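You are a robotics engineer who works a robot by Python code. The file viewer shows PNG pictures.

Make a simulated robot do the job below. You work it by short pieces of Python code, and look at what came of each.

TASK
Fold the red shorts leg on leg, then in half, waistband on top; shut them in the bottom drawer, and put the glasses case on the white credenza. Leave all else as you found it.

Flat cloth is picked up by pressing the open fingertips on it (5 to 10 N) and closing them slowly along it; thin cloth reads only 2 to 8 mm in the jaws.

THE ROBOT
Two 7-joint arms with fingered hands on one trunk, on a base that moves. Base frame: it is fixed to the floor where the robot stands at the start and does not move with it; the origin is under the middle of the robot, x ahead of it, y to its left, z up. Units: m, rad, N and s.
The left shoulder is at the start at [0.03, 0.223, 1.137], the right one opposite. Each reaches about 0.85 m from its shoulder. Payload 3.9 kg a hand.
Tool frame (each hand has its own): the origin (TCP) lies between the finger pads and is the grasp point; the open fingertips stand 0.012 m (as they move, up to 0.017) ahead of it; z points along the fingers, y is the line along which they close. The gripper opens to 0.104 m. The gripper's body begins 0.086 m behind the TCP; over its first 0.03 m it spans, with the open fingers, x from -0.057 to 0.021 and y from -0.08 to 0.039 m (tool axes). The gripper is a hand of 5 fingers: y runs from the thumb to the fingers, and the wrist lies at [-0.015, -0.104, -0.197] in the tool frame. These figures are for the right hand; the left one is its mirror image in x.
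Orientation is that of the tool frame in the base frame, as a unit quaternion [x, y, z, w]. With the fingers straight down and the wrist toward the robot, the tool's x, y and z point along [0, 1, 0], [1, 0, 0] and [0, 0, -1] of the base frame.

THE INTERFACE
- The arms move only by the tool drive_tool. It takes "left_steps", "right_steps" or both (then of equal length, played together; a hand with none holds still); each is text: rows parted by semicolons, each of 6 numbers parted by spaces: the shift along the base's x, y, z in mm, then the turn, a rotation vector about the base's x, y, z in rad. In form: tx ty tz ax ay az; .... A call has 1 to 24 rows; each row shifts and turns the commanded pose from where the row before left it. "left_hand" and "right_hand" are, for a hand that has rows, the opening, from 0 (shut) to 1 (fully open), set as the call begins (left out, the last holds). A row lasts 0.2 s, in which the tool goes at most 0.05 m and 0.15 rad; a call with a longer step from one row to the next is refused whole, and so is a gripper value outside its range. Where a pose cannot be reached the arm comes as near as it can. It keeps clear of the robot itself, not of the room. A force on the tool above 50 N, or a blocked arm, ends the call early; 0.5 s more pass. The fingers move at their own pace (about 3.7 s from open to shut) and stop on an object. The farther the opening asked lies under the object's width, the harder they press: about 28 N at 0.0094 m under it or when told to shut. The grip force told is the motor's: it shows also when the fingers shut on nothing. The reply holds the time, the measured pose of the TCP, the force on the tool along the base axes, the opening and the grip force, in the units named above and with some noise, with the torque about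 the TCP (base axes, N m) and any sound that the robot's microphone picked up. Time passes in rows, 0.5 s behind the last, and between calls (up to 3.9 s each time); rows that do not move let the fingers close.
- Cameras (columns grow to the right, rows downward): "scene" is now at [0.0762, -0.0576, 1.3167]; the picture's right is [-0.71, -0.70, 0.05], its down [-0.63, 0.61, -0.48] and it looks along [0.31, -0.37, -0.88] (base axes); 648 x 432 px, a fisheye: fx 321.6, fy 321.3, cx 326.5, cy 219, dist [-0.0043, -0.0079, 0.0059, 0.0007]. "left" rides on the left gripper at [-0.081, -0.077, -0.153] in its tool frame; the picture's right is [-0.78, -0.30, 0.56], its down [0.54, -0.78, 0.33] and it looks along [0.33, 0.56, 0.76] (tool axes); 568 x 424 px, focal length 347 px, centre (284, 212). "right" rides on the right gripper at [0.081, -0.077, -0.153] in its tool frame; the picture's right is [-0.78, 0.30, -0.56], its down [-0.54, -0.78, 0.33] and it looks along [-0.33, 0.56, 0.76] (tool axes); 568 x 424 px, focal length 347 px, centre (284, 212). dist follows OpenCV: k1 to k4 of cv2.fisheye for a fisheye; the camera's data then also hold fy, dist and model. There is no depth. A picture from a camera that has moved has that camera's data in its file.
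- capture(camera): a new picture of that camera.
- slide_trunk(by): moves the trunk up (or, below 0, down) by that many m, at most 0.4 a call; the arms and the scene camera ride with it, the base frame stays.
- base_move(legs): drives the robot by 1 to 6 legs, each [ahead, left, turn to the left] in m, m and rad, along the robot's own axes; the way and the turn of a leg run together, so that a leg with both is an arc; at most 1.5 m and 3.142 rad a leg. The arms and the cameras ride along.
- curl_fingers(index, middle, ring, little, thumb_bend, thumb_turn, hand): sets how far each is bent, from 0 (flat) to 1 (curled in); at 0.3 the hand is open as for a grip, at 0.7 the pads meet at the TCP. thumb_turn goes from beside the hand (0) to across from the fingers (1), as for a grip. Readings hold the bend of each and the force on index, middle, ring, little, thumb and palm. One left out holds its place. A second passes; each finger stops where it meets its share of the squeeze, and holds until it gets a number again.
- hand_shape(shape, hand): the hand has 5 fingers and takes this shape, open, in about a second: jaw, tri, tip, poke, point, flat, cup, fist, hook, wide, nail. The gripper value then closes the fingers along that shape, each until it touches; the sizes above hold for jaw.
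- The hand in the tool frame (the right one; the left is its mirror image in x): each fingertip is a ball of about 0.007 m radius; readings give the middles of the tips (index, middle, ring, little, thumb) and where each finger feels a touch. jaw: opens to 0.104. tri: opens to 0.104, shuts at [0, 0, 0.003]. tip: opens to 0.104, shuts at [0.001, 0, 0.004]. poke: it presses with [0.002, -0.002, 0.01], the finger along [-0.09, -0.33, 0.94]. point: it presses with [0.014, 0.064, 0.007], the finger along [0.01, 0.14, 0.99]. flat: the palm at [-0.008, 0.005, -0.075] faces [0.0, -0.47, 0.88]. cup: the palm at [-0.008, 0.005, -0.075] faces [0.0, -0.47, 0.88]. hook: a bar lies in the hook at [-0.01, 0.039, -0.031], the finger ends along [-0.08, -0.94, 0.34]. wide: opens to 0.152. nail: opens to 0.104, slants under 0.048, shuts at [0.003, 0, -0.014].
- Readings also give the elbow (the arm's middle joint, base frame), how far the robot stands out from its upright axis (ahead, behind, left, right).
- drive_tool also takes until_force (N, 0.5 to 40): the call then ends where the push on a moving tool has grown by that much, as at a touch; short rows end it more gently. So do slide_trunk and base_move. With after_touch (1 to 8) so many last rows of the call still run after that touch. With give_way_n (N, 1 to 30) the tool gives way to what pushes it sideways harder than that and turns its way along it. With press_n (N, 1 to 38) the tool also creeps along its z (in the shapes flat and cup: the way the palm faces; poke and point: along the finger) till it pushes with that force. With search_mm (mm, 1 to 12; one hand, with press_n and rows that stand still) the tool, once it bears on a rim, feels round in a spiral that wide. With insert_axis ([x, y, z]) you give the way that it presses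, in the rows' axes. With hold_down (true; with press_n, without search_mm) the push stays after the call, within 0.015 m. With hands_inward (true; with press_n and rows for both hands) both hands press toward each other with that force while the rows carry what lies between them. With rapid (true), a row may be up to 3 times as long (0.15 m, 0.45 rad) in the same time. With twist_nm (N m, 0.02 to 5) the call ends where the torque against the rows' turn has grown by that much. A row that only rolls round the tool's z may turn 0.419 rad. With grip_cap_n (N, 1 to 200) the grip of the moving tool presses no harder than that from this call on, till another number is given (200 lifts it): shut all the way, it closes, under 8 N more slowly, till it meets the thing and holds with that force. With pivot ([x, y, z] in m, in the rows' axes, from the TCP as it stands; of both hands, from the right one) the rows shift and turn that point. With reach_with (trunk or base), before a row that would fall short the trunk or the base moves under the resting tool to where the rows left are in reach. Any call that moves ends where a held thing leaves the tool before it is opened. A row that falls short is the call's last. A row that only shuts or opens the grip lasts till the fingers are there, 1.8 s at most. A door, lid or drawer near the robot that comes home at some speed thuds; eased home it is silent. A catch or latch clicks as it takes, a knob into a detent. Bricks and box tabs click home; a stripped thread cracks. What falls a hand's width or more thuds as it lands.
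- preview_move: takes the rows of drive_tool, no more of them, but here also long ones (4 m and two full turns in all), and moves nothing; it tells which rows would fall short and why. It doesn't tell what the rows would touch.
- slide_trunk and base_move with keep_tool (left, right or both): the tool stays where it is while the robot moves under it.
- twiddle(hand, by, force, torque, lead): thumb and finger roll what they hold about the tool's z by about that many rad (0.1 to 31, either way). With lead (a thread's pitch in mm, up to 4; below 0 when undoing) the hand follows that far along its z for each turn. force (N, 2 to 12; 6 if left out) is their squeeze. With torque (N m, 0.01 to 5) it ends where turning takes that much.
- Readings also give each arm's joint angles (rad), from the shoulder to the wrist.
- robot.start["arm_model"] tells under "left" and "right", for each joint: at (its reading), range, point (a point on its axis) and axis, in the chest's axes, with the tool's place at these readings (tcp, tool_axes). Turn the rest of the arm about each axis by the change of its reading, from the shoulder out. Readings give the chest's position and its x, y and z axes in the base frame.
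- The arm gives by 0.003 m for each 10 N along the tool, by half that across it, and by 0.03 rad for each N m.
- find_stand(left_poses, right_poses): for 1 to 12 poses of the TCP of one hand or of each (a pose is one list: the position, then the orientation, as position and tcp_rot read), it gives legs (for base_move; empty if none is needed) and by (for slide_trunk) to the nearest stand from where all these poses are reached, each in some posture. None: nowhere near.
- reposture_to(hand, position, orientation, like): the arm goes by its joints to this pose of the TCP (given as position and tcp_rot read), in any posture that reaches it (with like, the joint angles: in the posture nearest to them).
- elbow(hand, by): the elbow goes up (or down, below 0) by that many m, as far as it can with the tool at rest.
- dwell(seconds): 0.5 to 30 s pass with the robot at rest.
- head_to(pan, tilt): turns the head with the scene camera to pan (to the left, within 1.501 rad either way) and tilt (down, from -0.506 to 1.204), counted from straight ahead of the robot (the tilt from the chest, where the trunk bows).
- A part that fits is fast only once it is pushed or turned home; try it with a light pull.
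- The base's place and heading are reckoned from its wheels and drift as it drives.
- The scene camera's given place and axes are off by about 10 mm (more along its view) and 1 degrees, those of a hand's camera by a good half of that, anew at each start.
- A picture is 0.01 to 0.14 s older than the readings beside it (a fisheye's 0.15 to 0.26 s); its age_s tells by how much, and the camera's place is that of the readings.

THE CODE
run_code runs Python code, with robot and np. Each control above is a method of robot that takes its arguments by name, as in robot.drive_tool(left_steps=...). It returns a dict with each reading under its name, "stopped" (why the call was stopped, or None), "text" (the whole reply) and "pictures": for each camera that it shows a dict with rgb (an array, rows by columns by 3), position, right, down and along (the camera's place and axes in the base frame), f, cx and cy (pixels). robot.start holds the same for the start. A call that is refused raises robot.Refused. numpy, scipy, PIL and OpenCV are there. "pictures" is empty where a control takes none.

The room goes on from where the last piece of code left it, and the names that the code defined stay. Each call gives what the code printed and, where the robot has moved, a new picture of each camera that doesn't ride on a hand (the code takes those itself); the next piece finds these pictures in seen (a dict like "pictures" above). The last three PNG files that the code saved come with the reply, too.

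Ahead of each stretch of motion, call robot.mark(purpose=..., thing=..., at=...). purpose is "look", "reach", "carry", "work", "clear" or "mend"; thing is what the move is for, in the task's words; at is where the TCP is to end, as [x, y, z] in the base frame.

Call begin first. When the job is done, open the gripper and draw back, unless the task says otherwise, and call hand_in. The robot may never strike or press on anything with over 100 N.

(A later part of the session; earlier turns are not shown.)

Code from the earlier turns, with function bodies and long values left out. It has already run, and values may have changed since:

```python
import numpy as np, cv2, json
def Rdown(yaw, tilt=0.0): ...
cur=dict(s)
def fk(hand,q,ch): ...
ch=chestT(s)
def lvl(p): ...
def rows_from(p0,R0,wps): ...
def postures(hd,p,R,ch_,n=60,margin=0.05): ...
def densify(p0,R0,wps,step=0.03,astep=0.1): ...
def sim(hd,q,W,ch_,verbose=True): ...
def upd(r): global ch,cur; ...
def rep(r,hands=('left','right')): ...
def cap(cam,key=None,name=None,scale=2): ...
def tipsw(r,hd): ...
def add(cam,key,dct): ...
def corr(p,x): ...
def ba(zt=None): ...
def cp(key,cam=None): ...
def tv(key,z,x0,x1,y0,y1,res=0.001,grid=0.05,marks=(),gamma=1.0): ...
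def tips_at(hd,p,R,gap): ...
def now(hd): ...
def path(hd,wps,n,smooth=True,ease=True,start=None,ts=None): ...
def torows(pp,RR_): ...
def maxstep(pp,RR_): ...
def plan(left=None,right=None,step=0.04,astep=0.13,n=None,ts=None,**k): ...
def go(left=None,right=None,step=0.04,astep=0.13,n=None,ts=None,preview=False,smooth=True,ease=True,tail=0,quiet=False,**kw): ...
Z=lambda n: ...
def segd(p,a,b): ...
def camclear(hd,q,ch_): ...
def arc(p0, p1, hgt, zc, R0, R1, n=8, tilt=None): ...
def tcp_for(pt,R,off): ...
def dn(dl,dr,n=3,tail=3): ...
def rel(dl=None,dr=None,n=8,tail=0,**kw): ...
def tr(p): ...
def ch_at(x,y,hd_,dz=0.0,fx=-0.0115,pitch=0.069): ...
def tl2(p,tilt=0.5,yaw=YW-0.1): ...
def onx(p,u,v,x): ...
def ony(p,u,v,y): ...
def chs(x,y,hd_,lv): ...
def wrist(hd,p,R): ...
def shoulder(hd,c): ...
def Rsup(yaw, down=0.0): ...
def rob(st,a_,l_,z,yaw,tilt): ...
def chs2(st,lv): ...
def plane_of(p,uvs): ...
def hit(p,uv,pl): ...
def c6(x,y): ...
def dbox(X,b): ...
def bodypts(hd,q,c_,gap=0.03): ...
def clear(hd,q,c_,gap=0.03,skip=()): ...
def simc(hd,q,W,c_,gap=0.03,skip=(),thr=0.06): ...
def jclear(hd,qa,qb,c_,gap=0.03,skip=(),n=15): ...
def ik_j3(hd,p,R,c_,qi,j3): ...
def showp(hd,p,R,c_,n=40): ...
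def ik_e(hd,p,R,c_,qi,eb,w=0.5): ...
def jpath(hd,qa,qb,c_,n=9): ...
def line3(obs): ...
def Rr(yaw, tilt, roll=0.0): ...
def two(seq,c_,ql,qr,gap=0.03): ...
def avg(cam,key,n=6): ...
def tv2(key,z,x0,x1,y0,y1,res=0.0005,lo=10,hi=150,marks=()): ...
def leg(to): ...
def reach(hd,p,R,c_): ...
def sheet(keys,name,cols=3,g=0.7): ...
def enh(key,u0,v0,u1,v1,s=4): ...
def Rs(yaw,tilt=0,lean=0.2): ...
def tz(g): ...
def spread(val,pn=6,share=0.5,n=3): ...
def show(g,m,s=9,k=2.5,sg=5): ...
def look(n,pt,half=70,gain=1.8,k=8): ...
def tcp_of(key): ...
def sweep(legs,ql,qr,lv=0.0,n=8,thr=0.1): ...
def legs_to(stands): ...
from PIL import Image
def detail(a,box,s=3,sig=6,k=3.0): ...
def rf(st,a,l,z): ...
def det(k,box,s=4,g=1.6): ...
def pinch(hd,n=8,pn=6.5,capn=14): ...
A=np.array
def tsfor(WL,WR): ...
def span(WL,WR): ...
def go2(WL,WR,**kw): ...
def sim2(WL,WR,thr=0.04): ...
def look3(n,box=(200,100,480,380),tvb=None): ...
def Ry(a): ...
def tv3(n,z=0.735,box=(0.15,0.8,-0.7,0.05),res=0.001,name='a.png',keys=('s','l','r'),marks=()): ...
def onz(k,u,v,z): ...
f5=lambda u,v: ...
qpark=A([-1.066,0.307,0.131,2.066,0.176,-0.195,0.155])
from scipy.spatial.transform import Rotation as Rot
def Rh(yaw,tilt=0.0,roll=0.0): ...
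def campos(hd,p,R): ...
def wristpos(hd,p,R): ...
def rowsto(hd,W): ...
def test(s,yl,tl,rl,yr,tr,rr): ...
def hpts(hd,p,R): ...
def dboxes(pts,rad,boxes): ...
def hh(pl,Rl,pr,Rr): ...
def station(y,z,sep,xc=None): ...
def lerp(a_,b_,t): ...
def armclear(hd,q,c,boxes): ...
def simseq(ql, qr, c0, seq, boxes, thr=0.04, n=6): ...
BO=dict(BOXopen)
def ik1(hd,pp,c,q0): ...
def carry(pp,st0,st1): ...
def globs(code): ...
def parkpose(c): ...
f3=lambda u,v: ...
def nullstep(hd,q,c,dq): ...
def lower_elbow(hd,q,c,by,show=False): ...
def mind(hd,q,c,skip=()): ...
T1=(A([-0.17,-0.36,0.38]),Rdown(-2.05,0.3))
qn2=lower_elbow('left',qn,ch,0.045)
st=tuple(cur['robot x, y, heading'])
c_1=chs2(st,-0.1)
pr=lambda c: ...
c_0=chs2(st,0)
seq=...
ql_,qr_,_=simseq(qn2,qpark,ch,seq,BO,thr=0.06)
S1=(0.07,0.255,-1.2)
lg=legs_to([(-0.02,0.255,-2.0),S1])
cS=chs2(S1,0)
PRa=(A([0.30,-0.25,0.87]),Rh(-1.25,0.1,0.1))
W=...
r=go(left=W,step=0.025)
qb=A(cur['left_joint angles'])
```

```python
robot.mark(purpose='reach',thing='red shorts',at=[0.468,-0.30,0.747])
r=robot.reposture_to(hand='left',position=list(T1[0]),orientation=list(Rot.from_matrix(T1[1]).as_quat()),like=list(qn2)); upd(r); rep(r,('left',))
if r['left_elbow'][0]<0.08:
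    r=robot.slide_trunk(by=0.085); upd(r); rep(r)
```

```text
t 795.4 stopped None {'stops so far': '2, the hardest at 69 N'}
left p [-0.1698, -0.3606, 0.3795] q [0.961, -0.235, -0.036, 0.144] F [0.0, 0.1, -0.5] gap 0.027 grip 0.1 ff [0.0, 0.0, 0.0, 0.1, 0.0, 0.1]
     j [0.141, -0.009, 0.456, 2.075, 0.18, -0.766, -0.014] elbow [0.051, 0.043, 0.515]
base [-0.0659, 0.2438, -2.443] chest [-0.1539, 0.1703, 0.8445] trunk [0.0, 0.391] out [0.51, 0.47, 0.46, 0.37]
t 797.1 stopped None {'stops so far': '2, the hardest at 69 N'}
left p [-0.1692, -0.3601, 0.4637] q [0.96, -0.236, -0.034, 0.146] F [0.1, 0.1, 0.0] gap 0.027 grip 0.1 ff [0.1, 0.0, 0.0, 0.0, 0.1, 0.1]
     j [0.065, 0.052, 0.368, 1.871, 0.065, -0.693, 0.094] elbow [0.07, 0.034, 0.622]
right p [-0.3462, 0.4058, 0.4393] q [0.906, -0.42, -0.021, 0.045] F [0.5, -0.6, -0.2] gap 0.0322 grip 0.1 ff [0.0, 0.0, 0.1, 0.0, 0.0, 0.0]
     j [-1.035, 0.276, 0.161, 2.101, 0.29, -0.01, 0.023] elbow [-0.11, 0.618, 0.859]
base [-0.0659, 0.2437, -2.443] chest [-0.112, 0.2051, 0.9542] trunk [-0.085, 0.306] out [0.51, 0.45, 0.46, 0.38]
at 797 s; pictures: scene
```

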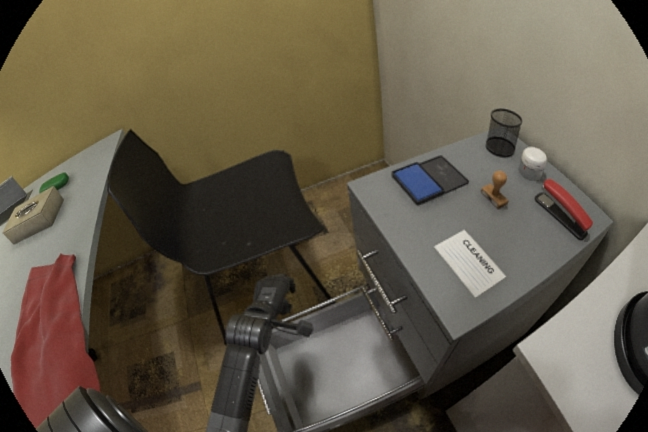

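```python
r=robot.slide_trunk(by=0.167); upd(r); rep(r)
W=[(A([-0.27,-0.34,0.82]),Rdown(-2.5,0.3)),(A([-0.41,-0.30,0.94]),Rdown(-2.9,0.25))]
q_=simc('left',A(cur['left_joint angles']),W,ch)
r=go(left=W,step=0.045,left_hand=0.6)
S0=(0.03,0.26,-1.6)
lg=legs_to([(-0.02,0.258,-2.0),S0])
cS0=sweep(lg,A(cur['left_joint angles']),A(cur['right_joint angles']),n=3)
```

```text
t 799.7 stopped None {'stops so far': '2, the hardest at 69 N'}
left p [-0.1691, -0.36, 0.6313] q [0.96, -0.236, -0.035, 0.146] F [0.1, 0.3, -0.3] gap 0.027 grip 0.1 ff [0.0, 0.2, 0.1, 0.0, 0.1, 0.0]
     j [0.023, 0.072, 0.325, 1.597, -0.019, -0.632, 0.122] elbow [0.073, 0.031, 0.808]
right p [-0.3454, 0.406, 0.6064] q [0.906, -0.42, -0.019, 0.046] F [0.6, -0.5, -0.2] gap 0.0322 grip 0.2 ff [0.0, 0.1, 0.1, 0.1, 0.0, 0.0]
     j [-1.059, 0.311, 0.127, 2.068, 0.185, -0.211, 0.15] elbow [-0.085, 0.652, 0.984]
base [-0.0659, 0.2437, -2.443] chest [-0.0539, 0.2538, 1.1369] trunk [-0.252, 0.139] out [0.51, 0.39, 0.46, 0.39]
    [-0.27 -0.34  0.82] [ 0.27  0.32  0.12  1.9   0.39 -1.18 -0.06] err 0.0 elb [ 0.06 -0.08  0.83] {}
    [-0.41 -0.3   0.94] [ 0.81  0.26 -0.12  1.62  0.6  -1.45 -0.21] err 0.0 elb [-0.06 -0.15  0.91] {}
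t 803.3 stopped None {"left joints allow a turn about the tool's z of": [1.92, -3.142], 'stops so far': '2, the hardest at 69 N'}
left p [-0.4107, -0.3003, 0.9399] q [0.781, -0.612, -0.077, 0.099] F [0.6, 0.0, -0.1] gap 0.0608 grip 0.0 ff [0.0, 0.1, 0.0, 0.0, 0.2, 0.0]
     j [0.827, 0.377, -0.234, 1.621, 0.693, -1.372, -0.113] elbow [-0.041, -0.178, 0.925]
base [-0.0659, 0.2438, -2.443] chest [-0.0548, 0.253, 1.1367] trunk [-0.252, 0.139] out [0.68, 0.39, 0.41, 0.39]
[-0.05  0.25 -2.3 ] L [-0.31 -0.35  0.94] {} R [-0.35  0.36  0.61] {'cred': (0.036, 'hand')}
[-0.03  0.25 -2.15] L [-0.2  -0.37  0.94] {} R [-0.35  0.32  0.61] {'cred': (0.038, 'hand')}
[-0.02  0.26 -2.  ] L [-0.1  -0.39  0.94] {} R [-0.34  0.28  0.61] {'cred': (0.048, 'hand')}
[-0.    0.26 -1.87] L [ 0.01 -0.39  0.94] {} R [-0.33  0.24  0.61] {'cred': (0.065, 'hand')}
[ 0.01  0.26 -1.73] L [ 0.11 -0.38  0.94] {} R [-0.3   0.19  0.61] {'cred': (0.088, 'hand')}
[ 0.03  0.26 -1.6 ] L [ 0.21 -0.36  0.94] {} R [-0.28  0.16  0.61] {}
at 803 s; pictures: scene
```

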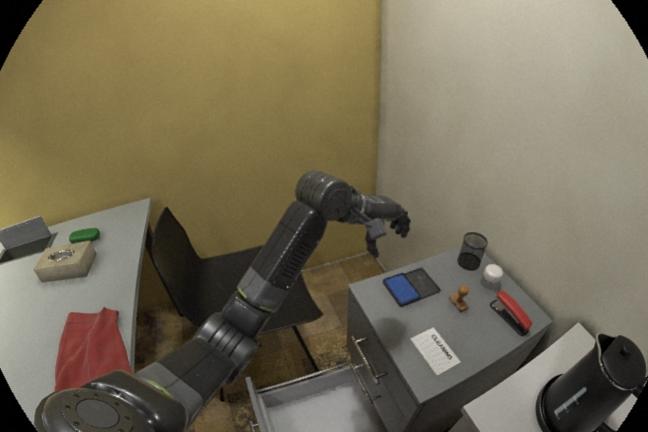

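```python
def rpose(st_,a_,l_,z_,yaw,tilt,roll=0):
    hh_=st_[2]; return (A([st_[0]+a_*np.cos(hh_)-l_*np.sin(hh_),st_[1]+a_*np.sin(hh_)+l_*np.cos(hh_),z_]),Rh(hh_+yaw,tilt,roll))
TRu=rpose(S0,0.53,-0.04,0.90,-0.05,0.15,0.1)
for q0_ in ([0.7,-0.1,-0.4,1.5,-0.1,-1.4,0.6],[0.8,0.0,-0.6,1.4,0,-1.3,0.8]):
    qa=ik1('right',TRu,cS0,q0_); print(np.round(qa,2),np.round(fk('right',qa,cS0)[2][3],2),{k_:v for k_,v in jclear('right',qpark,qa,cS0).items() if v[0]<0.12},[np.round(fk('right',qpark+(qa-qpark)*t_,cS0)[0],2).tolist() for t_ in(0,0.2,0.4,0.6,0.8,1)])
qa=ik1('right',TRu,cS0,[0.7,-0.1,-0.4,1.5,-0.1,-1.4,0.6])
cS=sweep(lg+[[0.0040,0.04,0.4]],A(cur['left_joint angles']),qa,n=2)
```

```text
[ 0.62 -0.05 -0.46  1.89 -0.11 -1.67  0.52] [-0.17  0.05  0.87] {} [[-0.28, 0.16, 0.61], [-0.22, 0.05, 0.6], [-0.17, -0.06, 0.62], [-0.11, -0.15, 0.68], [-0.06, -0.23, 0.78], [-0.03, -0.27, 0.9]]
[ 0.72  0.11 -0.62  1.89  0.04 -1.67  0.73] [-0.22  0.03  0.89] {} [[-0.28, 0.16, 0.61], [-0.21, 0.05, 0.6], [-0.15, -0.06, 0.63], [-0.09, -0.16, 0.7], [-0.05, -0.23, 0.79], [-0.03, -0.27, 0.9]]
[-0.04  0.25 -2.22] L [-0.26 -0.36  0.94] {} R [-0.4  -0.15  0.9 ] {}
[-0.02  0.26 -2.  ] L [-0.1  -0.39  0.94] {} R [-0.28 -0.21  0.9 ] {}
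[ 0.01  0.26 -1.8 ] L [ 0.06 -0.39  0.94] {} R [-0.15 -0.25  0.9 ] {}
[ 0.03  0.26 -1.6 ] L [ 0.21 -0.36  0.94] {} R [-0.03 -0.27  0.9 ] {}
[ 0.05  0.26 -1.4 ] L [ 0.35 -0.31  0.94] {'backL': (0.069, 'upper')} R [ 0.1  -0.27  0.9 ] {}
[ 0.07  0.26 -1.2 ] L [ 0.48 -0.24  0.94] {'backL': (0.058, 'upper')} R [ 0.22 -0.25  0.9 ] {}
at 803 s; pictures: none, as the robot has not moved
```

```python
r=robot.base_move(legs=lg); upd(r); rep(r,())
st=tuple(cur['robot x, y, heading'])
TRu=rpose(st,0.53,-0.04,0.90,-0.05,0.15,0.1)
qa=ik1('right',TRu,ch,[0.7,-0.1,-0.4,1.5,-0.1,-1.4,0.6])
jc={k_:v for k_,v in jclear('right',A(cur['right_joint angles']),qa,ch).items() if v[0]<0.08}; print(jc)
if not jc:
    r=robot.reposture_to(hand='right',position=list(TRu[0]),orientation=list(Rot.from_matrix(TRu[1]).as_quat()),like=list(qa)); upd(r); rep(r,('right',))
    r=robot.base_move(legs=legs_to([S1])); upd(r); rep(r)
    r=robot.head_to(pan=0.1,tilt=0.75); upd(r)
    look3(165,(150,60,500,400))
```

```text
t 806.4 stopped None {'stops so far': '2, the hardest at 69 N'}
base [0.0297, 0.2649, -1.584] chest [0.031, 0.2732, 1.1367] trunk [-0.252, 0.139] out [0.68, 0.39, 0.41, 0.39]
{}
t 811.4 stopped None {'stops so far': '2, the hardest at 69 N'}
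right p [-0.017, -0.2645, 0.9002] q [0.996, -0.029, 0.048, 0.074] F [0.6, 0.6, -0.2] gap 0.0322 grip 0.1 ff [0.0, 0.0, 0.0, 0.1, 0.0, 0.0]
     j [0.93, 0.319, -0.895, 1.908, 0.276, -1.653, 1.042] elbow [-0.284, -0.01, 0.937]
base [0.0297, 0.2649, -1.584] chest [0.0323, 0.27, 1.1366] trunk [-0.252, 0.139] out [0.68, 0.39, 0.41, 0.38]
t 813.1 stopped None {'stops so far': '2, the hardest at 69 N'}
left p [0.4795, -0.2517, 0.939] q [0.991, -0.04, -0.005, 0.125] F [0.0, 0.0, -0.4] gap 0.0608 grip 0.3 ff [0.0, 0.0, 0.0, 0.1, 0.1, 0.0]
     j [0.826, 0.377, -0.234, 1.627, 0.691, -1.374, -0.112] elbow [0.48, 0.14, 0.925]
right p [0.2256, -0.2531, 0.9002] q [0.982, 0.165, 0.061, 0.063] F [0.7, 0.7, -0.7] gap 0.0322 grip 0.1 ff [0.0, 0.1, 0.0, 0.0, 0.0, 0.0]
     j [0.93, 0.319, -0.895, 1.909, 0.276, -1.655, 1.042] elbow [-0.117, -0.12, 0.937]
base [0.0726, 0.2526, -1.191] chest [0.0678, 0.2597, 1.1366] trunk [-0.252, 0.14] out [0.68, 0.39, 0.41, 0.38]
at 814 s; pictures: scene, a.png, c.png
```

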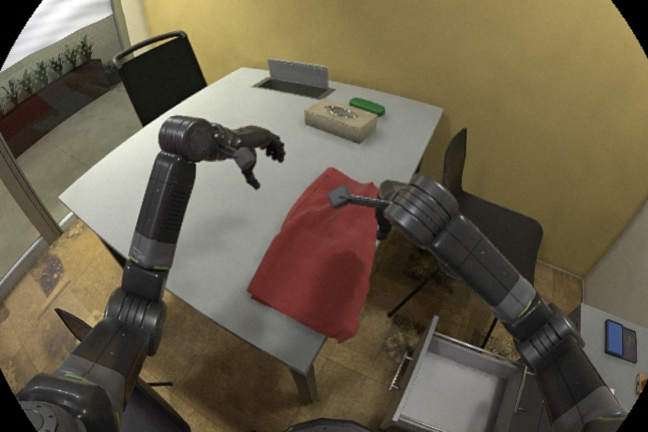

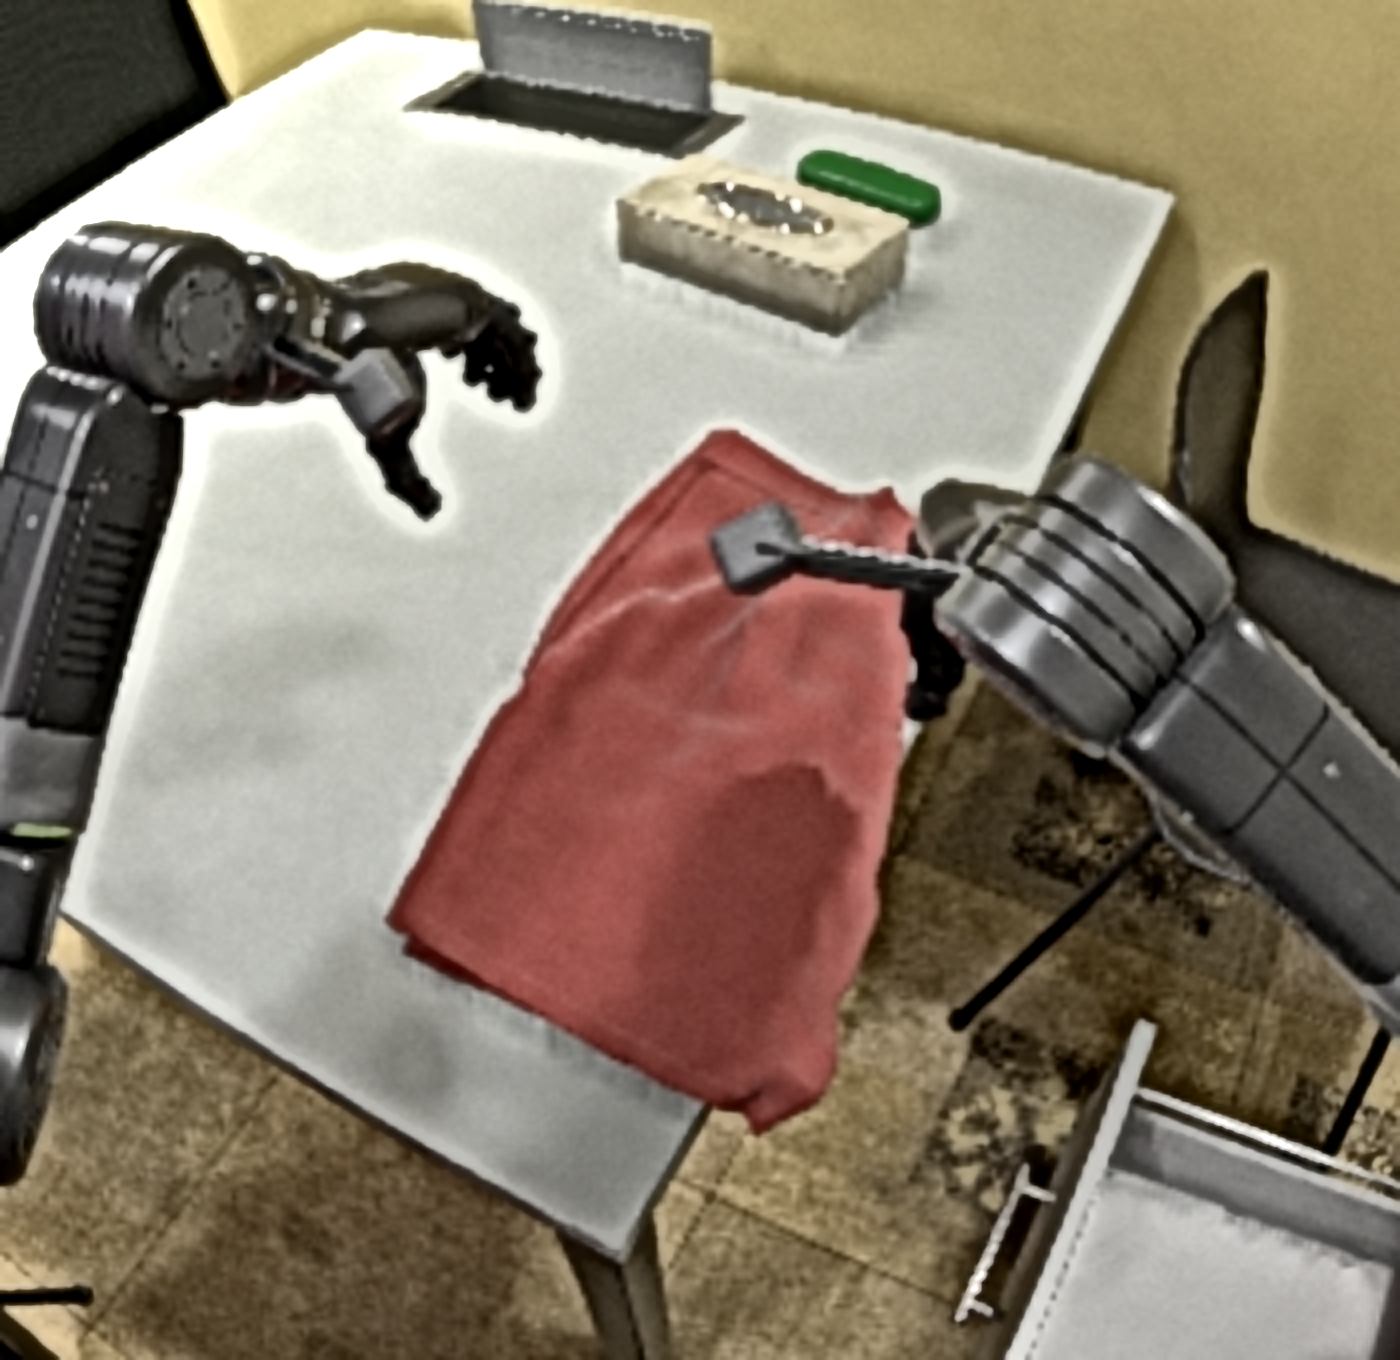

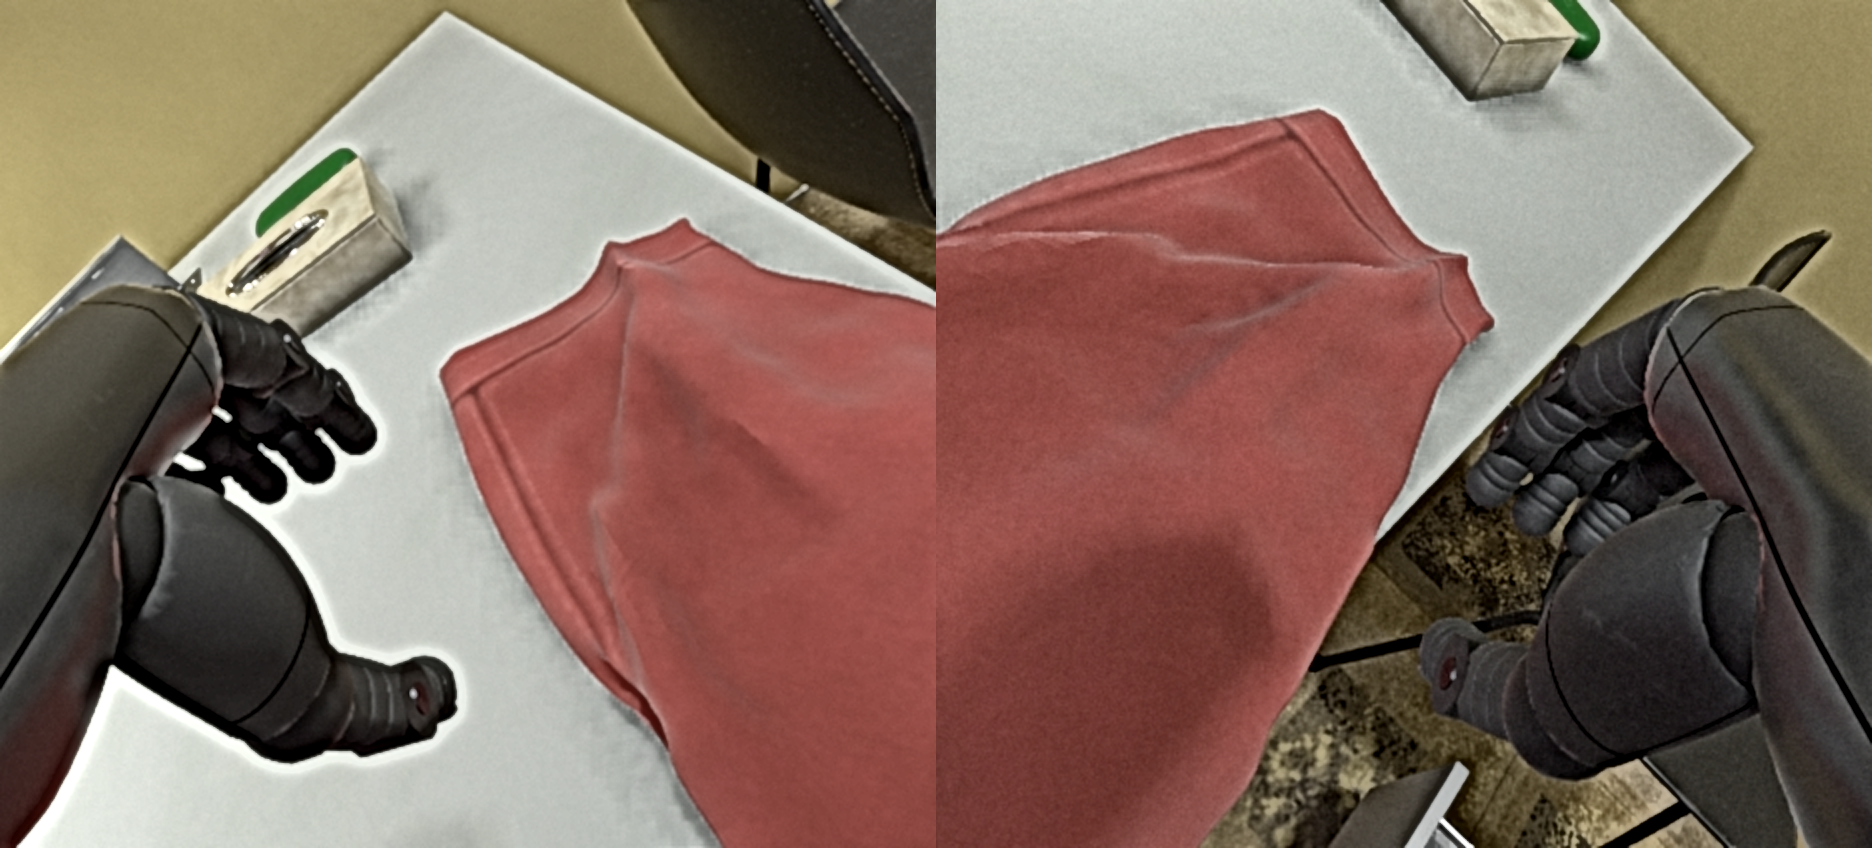

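```python
ims=[tv2(k+'165',0.738,0.15,0.6,-0.6,0.05,res=0.001,lo=10,hi=170) for k in 'slr']
Image.fromarray(np.hstack(ims).astype(np.uint8)).save('b.png')
f4=lambda u,v:(150+u/4,60+v/4)
print('table corner',onz('s165',*f4(625,1258),0.73))
print('hem in top',onz('s165',*f4(387,918),0.737),'bottom',onz('s165',*f4(404,952),0.733),'hem at table edge',onz('s165',*f4(708,1102),0.735))
print('waist c',onz('s165',*f4(718,430),0.74),onz('l165',100+447/2,362/2,0.74),onz('r165',(1320-936)/2,110/2,0.74))
print('waist side',onz('l165',100+683/2,219/2,0.745),onz('r165',(1493-936)/2,323/2,0.745))
print('crotch',onz('l165',100+662/2,735/2,0.74),onz('s165',*f4(523,685),0.74))
```

```text
table corner [0.2403 0.0224 0.73  ]
hem in top [ 0.4508 -0.0782  0.737 ] bottom [ 0.4316 -0.0667  0.733 ] hem at table edge [ 0.2436 -0.0691  0.735 ]
waist c [ 0.4841 -0.5404  0.74  ] [ 0.4798 -0.5451  0.74  ] [ 0.4917 -0.5463  0.74  ]
waist side [ 0.2988 -0.5069  0.745 ] [ 0.2947 -0.5066  0.745 ]
crotch [ 0.4733 -0.2463  0.74  ] [ 0.4743 -0.2569  0.74  ]
at 814 s; pictures: b.png
```

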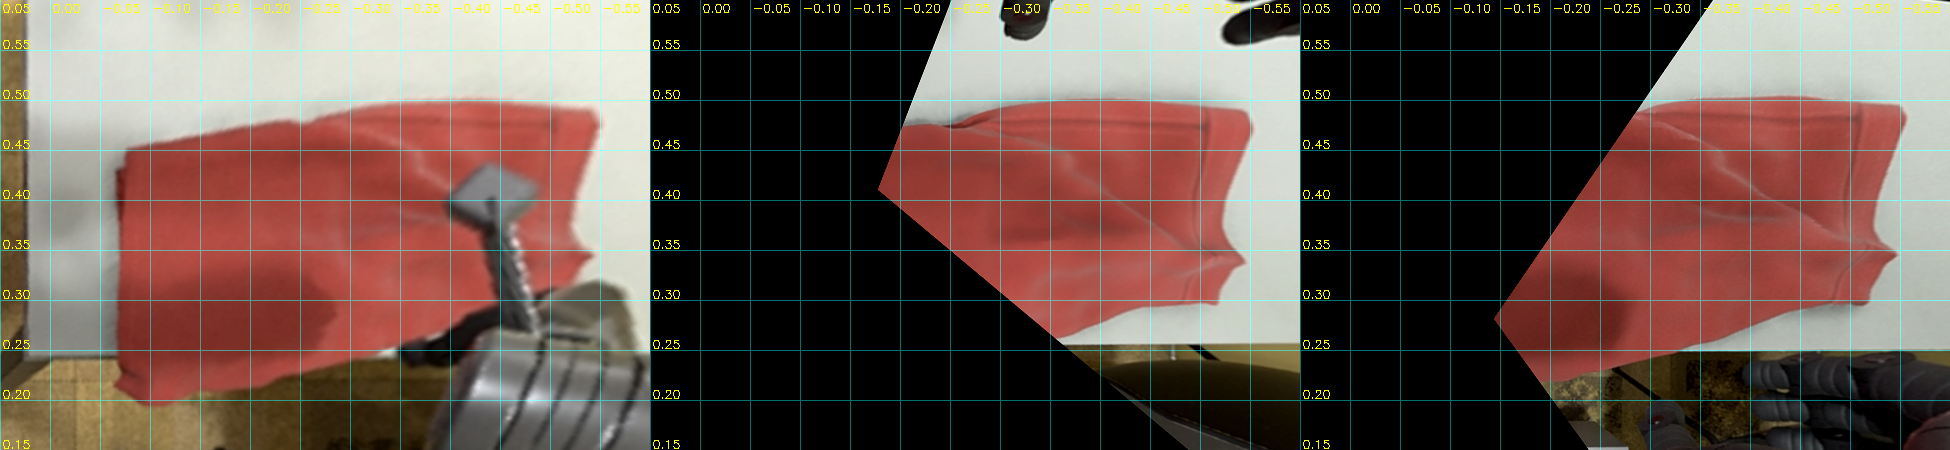

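```python
PL=(A([0.468,-0.308,0.752]),Rh(-1.72,0.04,-0.12)); PR=(A([0.316,-0.292,0.752]),Rh(-1.33,0.04,0.14))
up=lambda pp,dz:(pp[0]+A([0,0,dz]),pp[1])
UL=(A([0.468,-0.298,1.005]),Rh(-1.75,0.3,-0.1)); UR=(A([0.317,-0.286,1.005]),Rh(-1.42,0.1,0.1))
BO2={k_:v for k_,v in BO.items() if k_!='cloth'}
ql_,qr_,_=simseq(A(cur['left_joint angles']),A(cur['right_joint angles']),ch,[(None,up(PL,0.06),up(PR,0.06)),(None,PL,PR),(None,up(PL,0.1),up(PR,0.1)),(None,UL,UR)],BO2,thr=0.06)
for hd,pp in(('left',PL),('right',PR)):
    s_=1 if hd=='right' else -1
    tips=A([[0.006*s_,0.037,0.004],[-0.011*s_,0.037,0.005],[-0.028*s_,0.038,0.001],[0,-0.038,0.003]])
    print(np.round(pp[0]+tips@pp[1].T,4))
print(tipsw(cur,'left'),cur['left_fingertips'])
```

```text
l [ 0.468 -0.308  0.812] [ 0.96  0.22 -0.33  0.99  0.75 -1.21 -0.36] mrg 0.62 err 0.000 elb [0.45 0.09 0.95]
   r [ 0.316 -0.292  0.812] [ 0.96  0.07 -0.95  1.35  0.21 -1.38  1.09] mrg 0.47 err 0.000 elb [-0.03 -0.1   0.94]
      hh 0.020 {'la:backL': 0.053}
   l [ 0.468 -0.308  0.752] [ 0.92  0.19 -0.33  0.86  0.76 -1.07 -0.46] mrg 0.59 err 0.000 elb [0.44 0.09 0.93]
   r [ 0.316 -0.292  0.752] [ 0.89  0.06 -0.99  1.24  0.16 -1.24  1.12] mrg 0.46 err 0.000 elb [-0.04 -0.09  0.92]
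      hh 0.020 {'lh:table': 0.012, 'rh:table': 0.012}
   l [ 0.468 -0.308  0.852] [ 1.01  0.23 -0.32  1.05  0.75 -1.3  -0.31] mrg 0.63 err 0.000 elb [0.45 0.08 0.96]
   r [ 0.316 -0.292  0.852] [ 1.01  0.07 -0.92  1.4   0.25 -1.47  1.07] mrg 0.47 err 0.000 elb [-0.03 -0.11  0.95]
      hh 0.020 {'lh:table': 0.029, 'rh:table': 0.029}
   l [ 0.468 -0.298  1.005] [ 1.06  0.29 -0.22  1.37  0.83 -1.4  -0.23] mrg 0.60 err 0.000 elb [0.48 0.08 0.98]
   r [ 0.317 -0.286  1.005] [ 1.26 -0.02 -0.85  1.45  0.27 -1.81  1.08] mrg 0.20 err 0.000 elb [ 0.01 -0.14  1.03]
      hh 0.014 {}
[[ 0.4561 -0.3437  0.7502]
 [ 0.4727 -0.3463  0.7472]
 [ 0.4897 -0.3498  0.7492]
 [ 0.4733 -0.2705  0.7475]]
[[ 0.3312 -0.3265  0.7504]
 [ 0.315  -0.3306  0.747 ]
 [ 0.2983 -0.3356  0.7486]
 [ 0.3074 -0.2551  0.7475]]
[[ 0.47   -0.2895  0.9439]
 [ 0.4882 -0.2904  0.9437]
 [ 0.5054 -0.2908  0.9477]
 [ 0.5199 -0.2913  0.96  ]
 [ 0.4827 -0.2147  0.9259]] [[-0.0071, 0.0386, 0.0042], [0.0111, 0.0381, 0.0043], [0.0283, 0.0381, 0.0002], [0.0428, 0.0406, -0.0119], [-0.0003, -0.039, 0.0029]]
at 814 s; pictures: none, as the robot has not moved
```

```python
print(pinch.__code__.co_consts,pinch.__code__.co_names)
robot.mark(purpose='reach',thing='red shorts',at=[0.468,-0.308,0.747])
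WL=[(up(PL,0.085)[0]+A([0.004,0.012,0]),PL[1]),up(PL,0.014)]; WR=[(up(PR,0.075)[0]+A([-0.025,0.01,0]),PR[1]),up(PR,0.014)]
r=go(left=WL,right=WR,step=0.03,left_hand=0.6,right_hand=0.6)
look3(166,(200,130,450,370))
```

```text
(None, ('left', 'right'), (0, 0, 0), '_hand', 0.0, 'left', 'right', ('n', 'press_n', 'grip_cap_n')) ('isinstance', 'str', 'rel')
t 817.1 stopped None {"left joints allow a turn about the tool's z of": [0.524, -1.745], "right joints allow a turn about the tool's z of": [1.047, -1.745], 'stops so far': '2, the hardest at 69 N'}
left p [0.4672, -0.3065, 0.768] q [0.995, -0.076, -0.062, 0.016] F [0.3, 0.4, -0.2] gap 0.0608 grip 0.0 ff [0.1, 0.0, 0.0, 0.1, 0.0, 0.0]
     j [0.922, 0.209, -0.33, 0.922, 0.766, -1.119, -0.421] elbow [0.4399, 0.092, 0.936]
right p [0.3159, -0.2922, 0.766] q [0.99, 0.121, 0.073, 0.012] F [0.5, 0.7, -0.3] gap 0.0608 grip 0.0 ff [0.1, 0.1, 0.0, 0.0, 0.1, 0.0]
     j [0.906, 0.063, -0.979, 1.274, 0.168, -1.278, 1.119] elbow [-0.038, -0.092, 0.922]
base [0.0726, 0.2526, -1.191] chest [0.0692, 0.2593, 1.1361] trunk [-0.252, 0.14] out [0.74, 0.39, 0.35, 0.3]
at 817 s; pictures: scene, a.png, c.png
```

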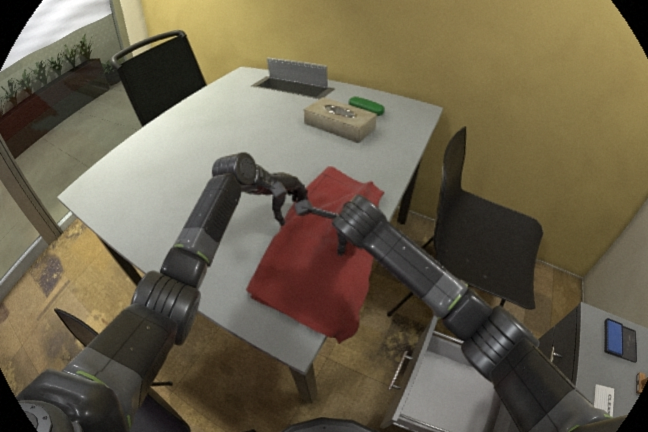

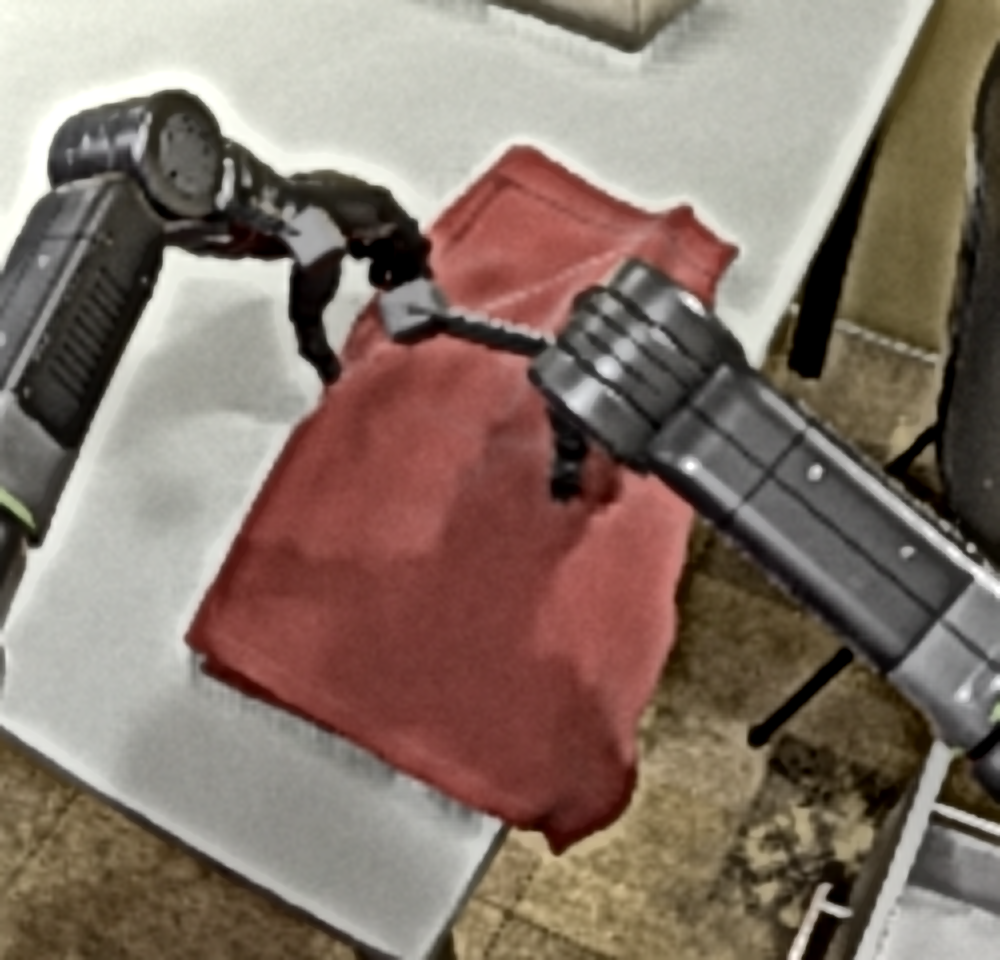

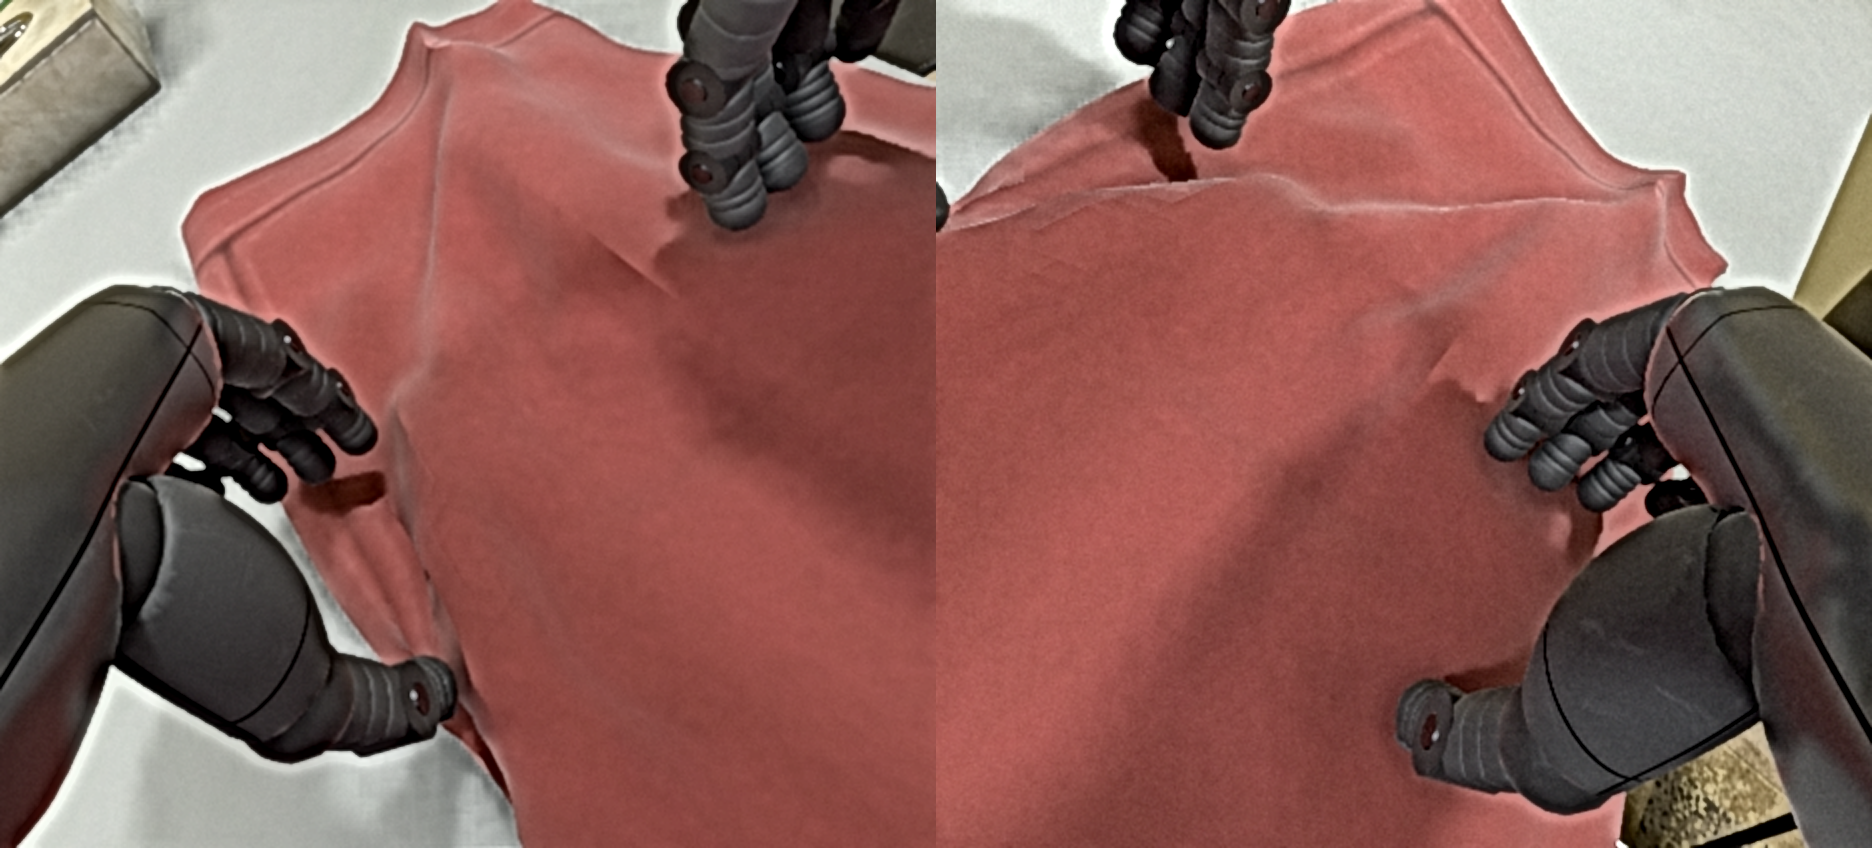

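```python
PL=(A([0.457,-0.308,0.755]),Rh(-1.70,0.04,-0.14)); PR=(A([0.313,-0.292,0.755]),Rh(-1.28,0.04,0.15))
print(hh(*PL,*PR))
r=go(left=[PL],right=[PR],step=0.006)
r=rel(dl=[0,0,-14],dr=[0,0,-14],n=7,until_force=3)
```

```text
0.02115095251488565
t 818.4 stopped None {"left joints allow a turn about the tool's z of": [0.524, -1.745], "right joints allow a turn about the tool's z of": [1.047, -1.745], 'stops so far': '2, the hardest at 69 N'}
left p [0.4571, -0.3081, 0.7547] q [0.995, -0.066, -0.069, 0.014] F [0.3, 0.7, 1.1] gap 0.0608 grip 0.2 ff [0.0, 0.0, 0.0, 0.0, 0.1, 0.0]
     j [0.909, 0.188, -0.333, 0.901, 0.752, -1.089, -0.4] elbow [0.433, 0.091, 0.932]
right p [0.3129, -0.2919, 0.7555] q [0.986, 0.146, 0.075, 0.007] F [0.8, 0.6, 0.7] gap 0.0608 grip 0.0 ff [0.1, 0.1, 0.0, 0.0, 0.0, 0.0]
     j [0.892, 0.086, -0.981, 1.271, 0.199, -1.222, 1.07] elbow [-0.045, -0.092, 0.918]
base [0.0726, 0.2526, -1.191] chest [0.069, 0.2594, 1.1361] trunk [-0.252, 0.14] out [0.74, 0.39, 0.34, 0.31]
t 820.1 stopped stopped in row 6 (right hand): the force on the tool changed by as much as was asked; the commanded pose now lies on the row's line, as far along as the tool got {"left joints allow a turn about the tool's z of": [0.349, -1.745], "right joints allow a turn about the tool's z of": [1.047, -1.745], 'stops so far': '2, the hardest at 69 N', 'stopped in row 6 (right hand)': "the force on the tool changed by as much as was asked; the commanded pose now lies on the row's line, as far along as the tool got"}
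left p [0.4569, -0.3077, 0.7471] q [0.995, -0.066, -0.069, 0.014] F [0.3, 0.1, 1.0] gap 0.0617 grip 0.1 ff [0.1, 0.0, 0.1, 0.0, 0.0, 0.0]
     j [0.904, 0.185, -0.333, 0.883, 0.754, -1.072, -0.414] elbow [0.432, 0.091, 0.93]
right p [0.3125, -0.2914, 0.7482] q [0.986, 0.146, 0.075, 0.007] F [0.5, 1.1, 2.1] gap 0.0403 grip 4.3 ff [0.0, 0.0, 0.0, 0.1, 0.0, 0.0]
     j [0.881, 0.082, -0.983, 1.258, 0.19, -1.206, 1.072] elbow [-0.046, -0.089, 0.916]
base [0.0726, 0.2525, -1.191] chest [0.0689, 0.2595, 1.1361] trunk [-0.251, 0.14] out [0.74, 0.39, 0.34, 0.31]
at 820 s; pictures: scene
```

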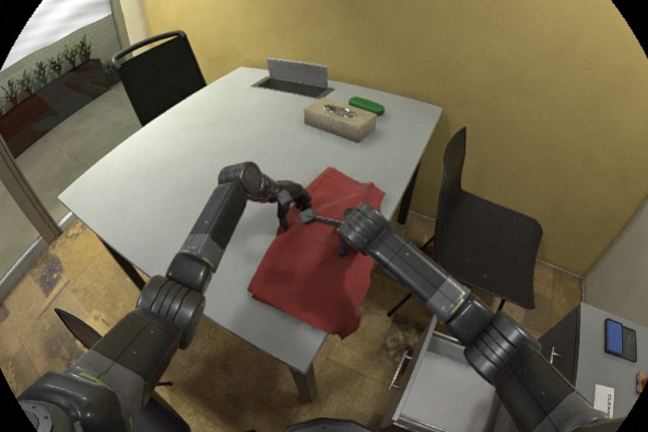

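```python
print(r['text'][:1800])
print(tipsw(cur,'right'),cur['right_bend'])
look3(167,(200,130,450,370))
```

```text
time: 820.1
left_position: [0.4569, -0.3077, 0.7471]
left_tcp_rot: [0.995, -0.066, -0.069, 0.014]
left_force: [0.3, 0.1, 1.0]
left_wrist_torque: [-0.04, 0.05, 0.0]
left_finger_gap: 0.0617
left_gripper_force: 0.1
left_shape: jaw
left_bend: [0.46, 0.46, 0.46, 0.46, 0.46, 1.0]
left_finger forces: [0.1, 0.0, 0.1, 0.0, 0.0, 0.0]
left_fingertips: [[-0.0071, 0.0386, 0.0042], [0.0111, 0.0381, 0.0043], [0.0283, 0.0381, 0.0002], [0.0428, 0.0406, -0.0119], [-0.0002, -0.0389, 0.0033]]
left_joint angles: [0.904, 0.185, -0.333, 0.883, 0.754, -1.072, -0.414]
left_elbow: [0.432, 0.091, 0.93]
right_position: [0.3125, -0.2914, 0.7482]
right_tcp_rot: [0.986, 0.146, 0.075, 0.007]
right_force: [0.5, 1.1, 2.1]
right_wrist_torque: [-0.06, 0.06, -0.06]
right_finger_gap: 0.0403
right_gripper_force: 4.3
right_shape: jaw
right_bend: [0.56, 0.54, 0.58, 0.58, 0.54, 1.0]
right_finger forces: [0.0, 0.0, 0.0, 0.1, 0.0, 0.0]
right_fingertips: [[0.0065, 0.0267, 0.0048], [-0.0107, 0.0289, 0.004], [-0.0271, 0.024, -0.0002], [-0.0422, 0.0254, -0.0117], [-0.0003, -0.0277, 0.0033]]
right_joint angles: [0.881, 0.082, -0.983, 1.258, 0.19, -1.206, 1.072]
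right_elbow: [-0.046, -0.089, 0.916]
left joints allow a turn about the tool's z of: [0.349, -1.745]
right joints allow a turn about the tool's z of: [1.047, -1.745]
trunk travel left (down, up): [-0.251, 0.14]
robot x, y, heading: [0.0726, 0.2525, -1.191]
stands out: [0.74, 0.39, 0.34, 0.31]
chest position: [0.0689, 0.2595, 1.1361]
chest axes: [[0.365, -0.9281, -0.0737], [0.9306, 0.3661, -0.0006], [0.0276, -0.0684, 0.9973]]
head pan, tilt: [0.101, 0.749]
stops so far: 2, the hardest at 69 N
stopped in row 6 (right hand): the force on the tool changed by as much as was asked; the commanded pose now lies on the row's line, as far along as the tool got
[[ 0.327  -0.315   0.7454]
 [ 0.3113 -0.3221  0.7437]
 [ 0.2937 -0.3222  0.7453]
 [ 0.2781 -0.328   0.7545]
 [ 0.3048 -0.2649  0.7439]] [0.56, 0.54, 0.58, 0.58, 0.54, 1.0]
at 821 s; pictures: a.png, c.png
```

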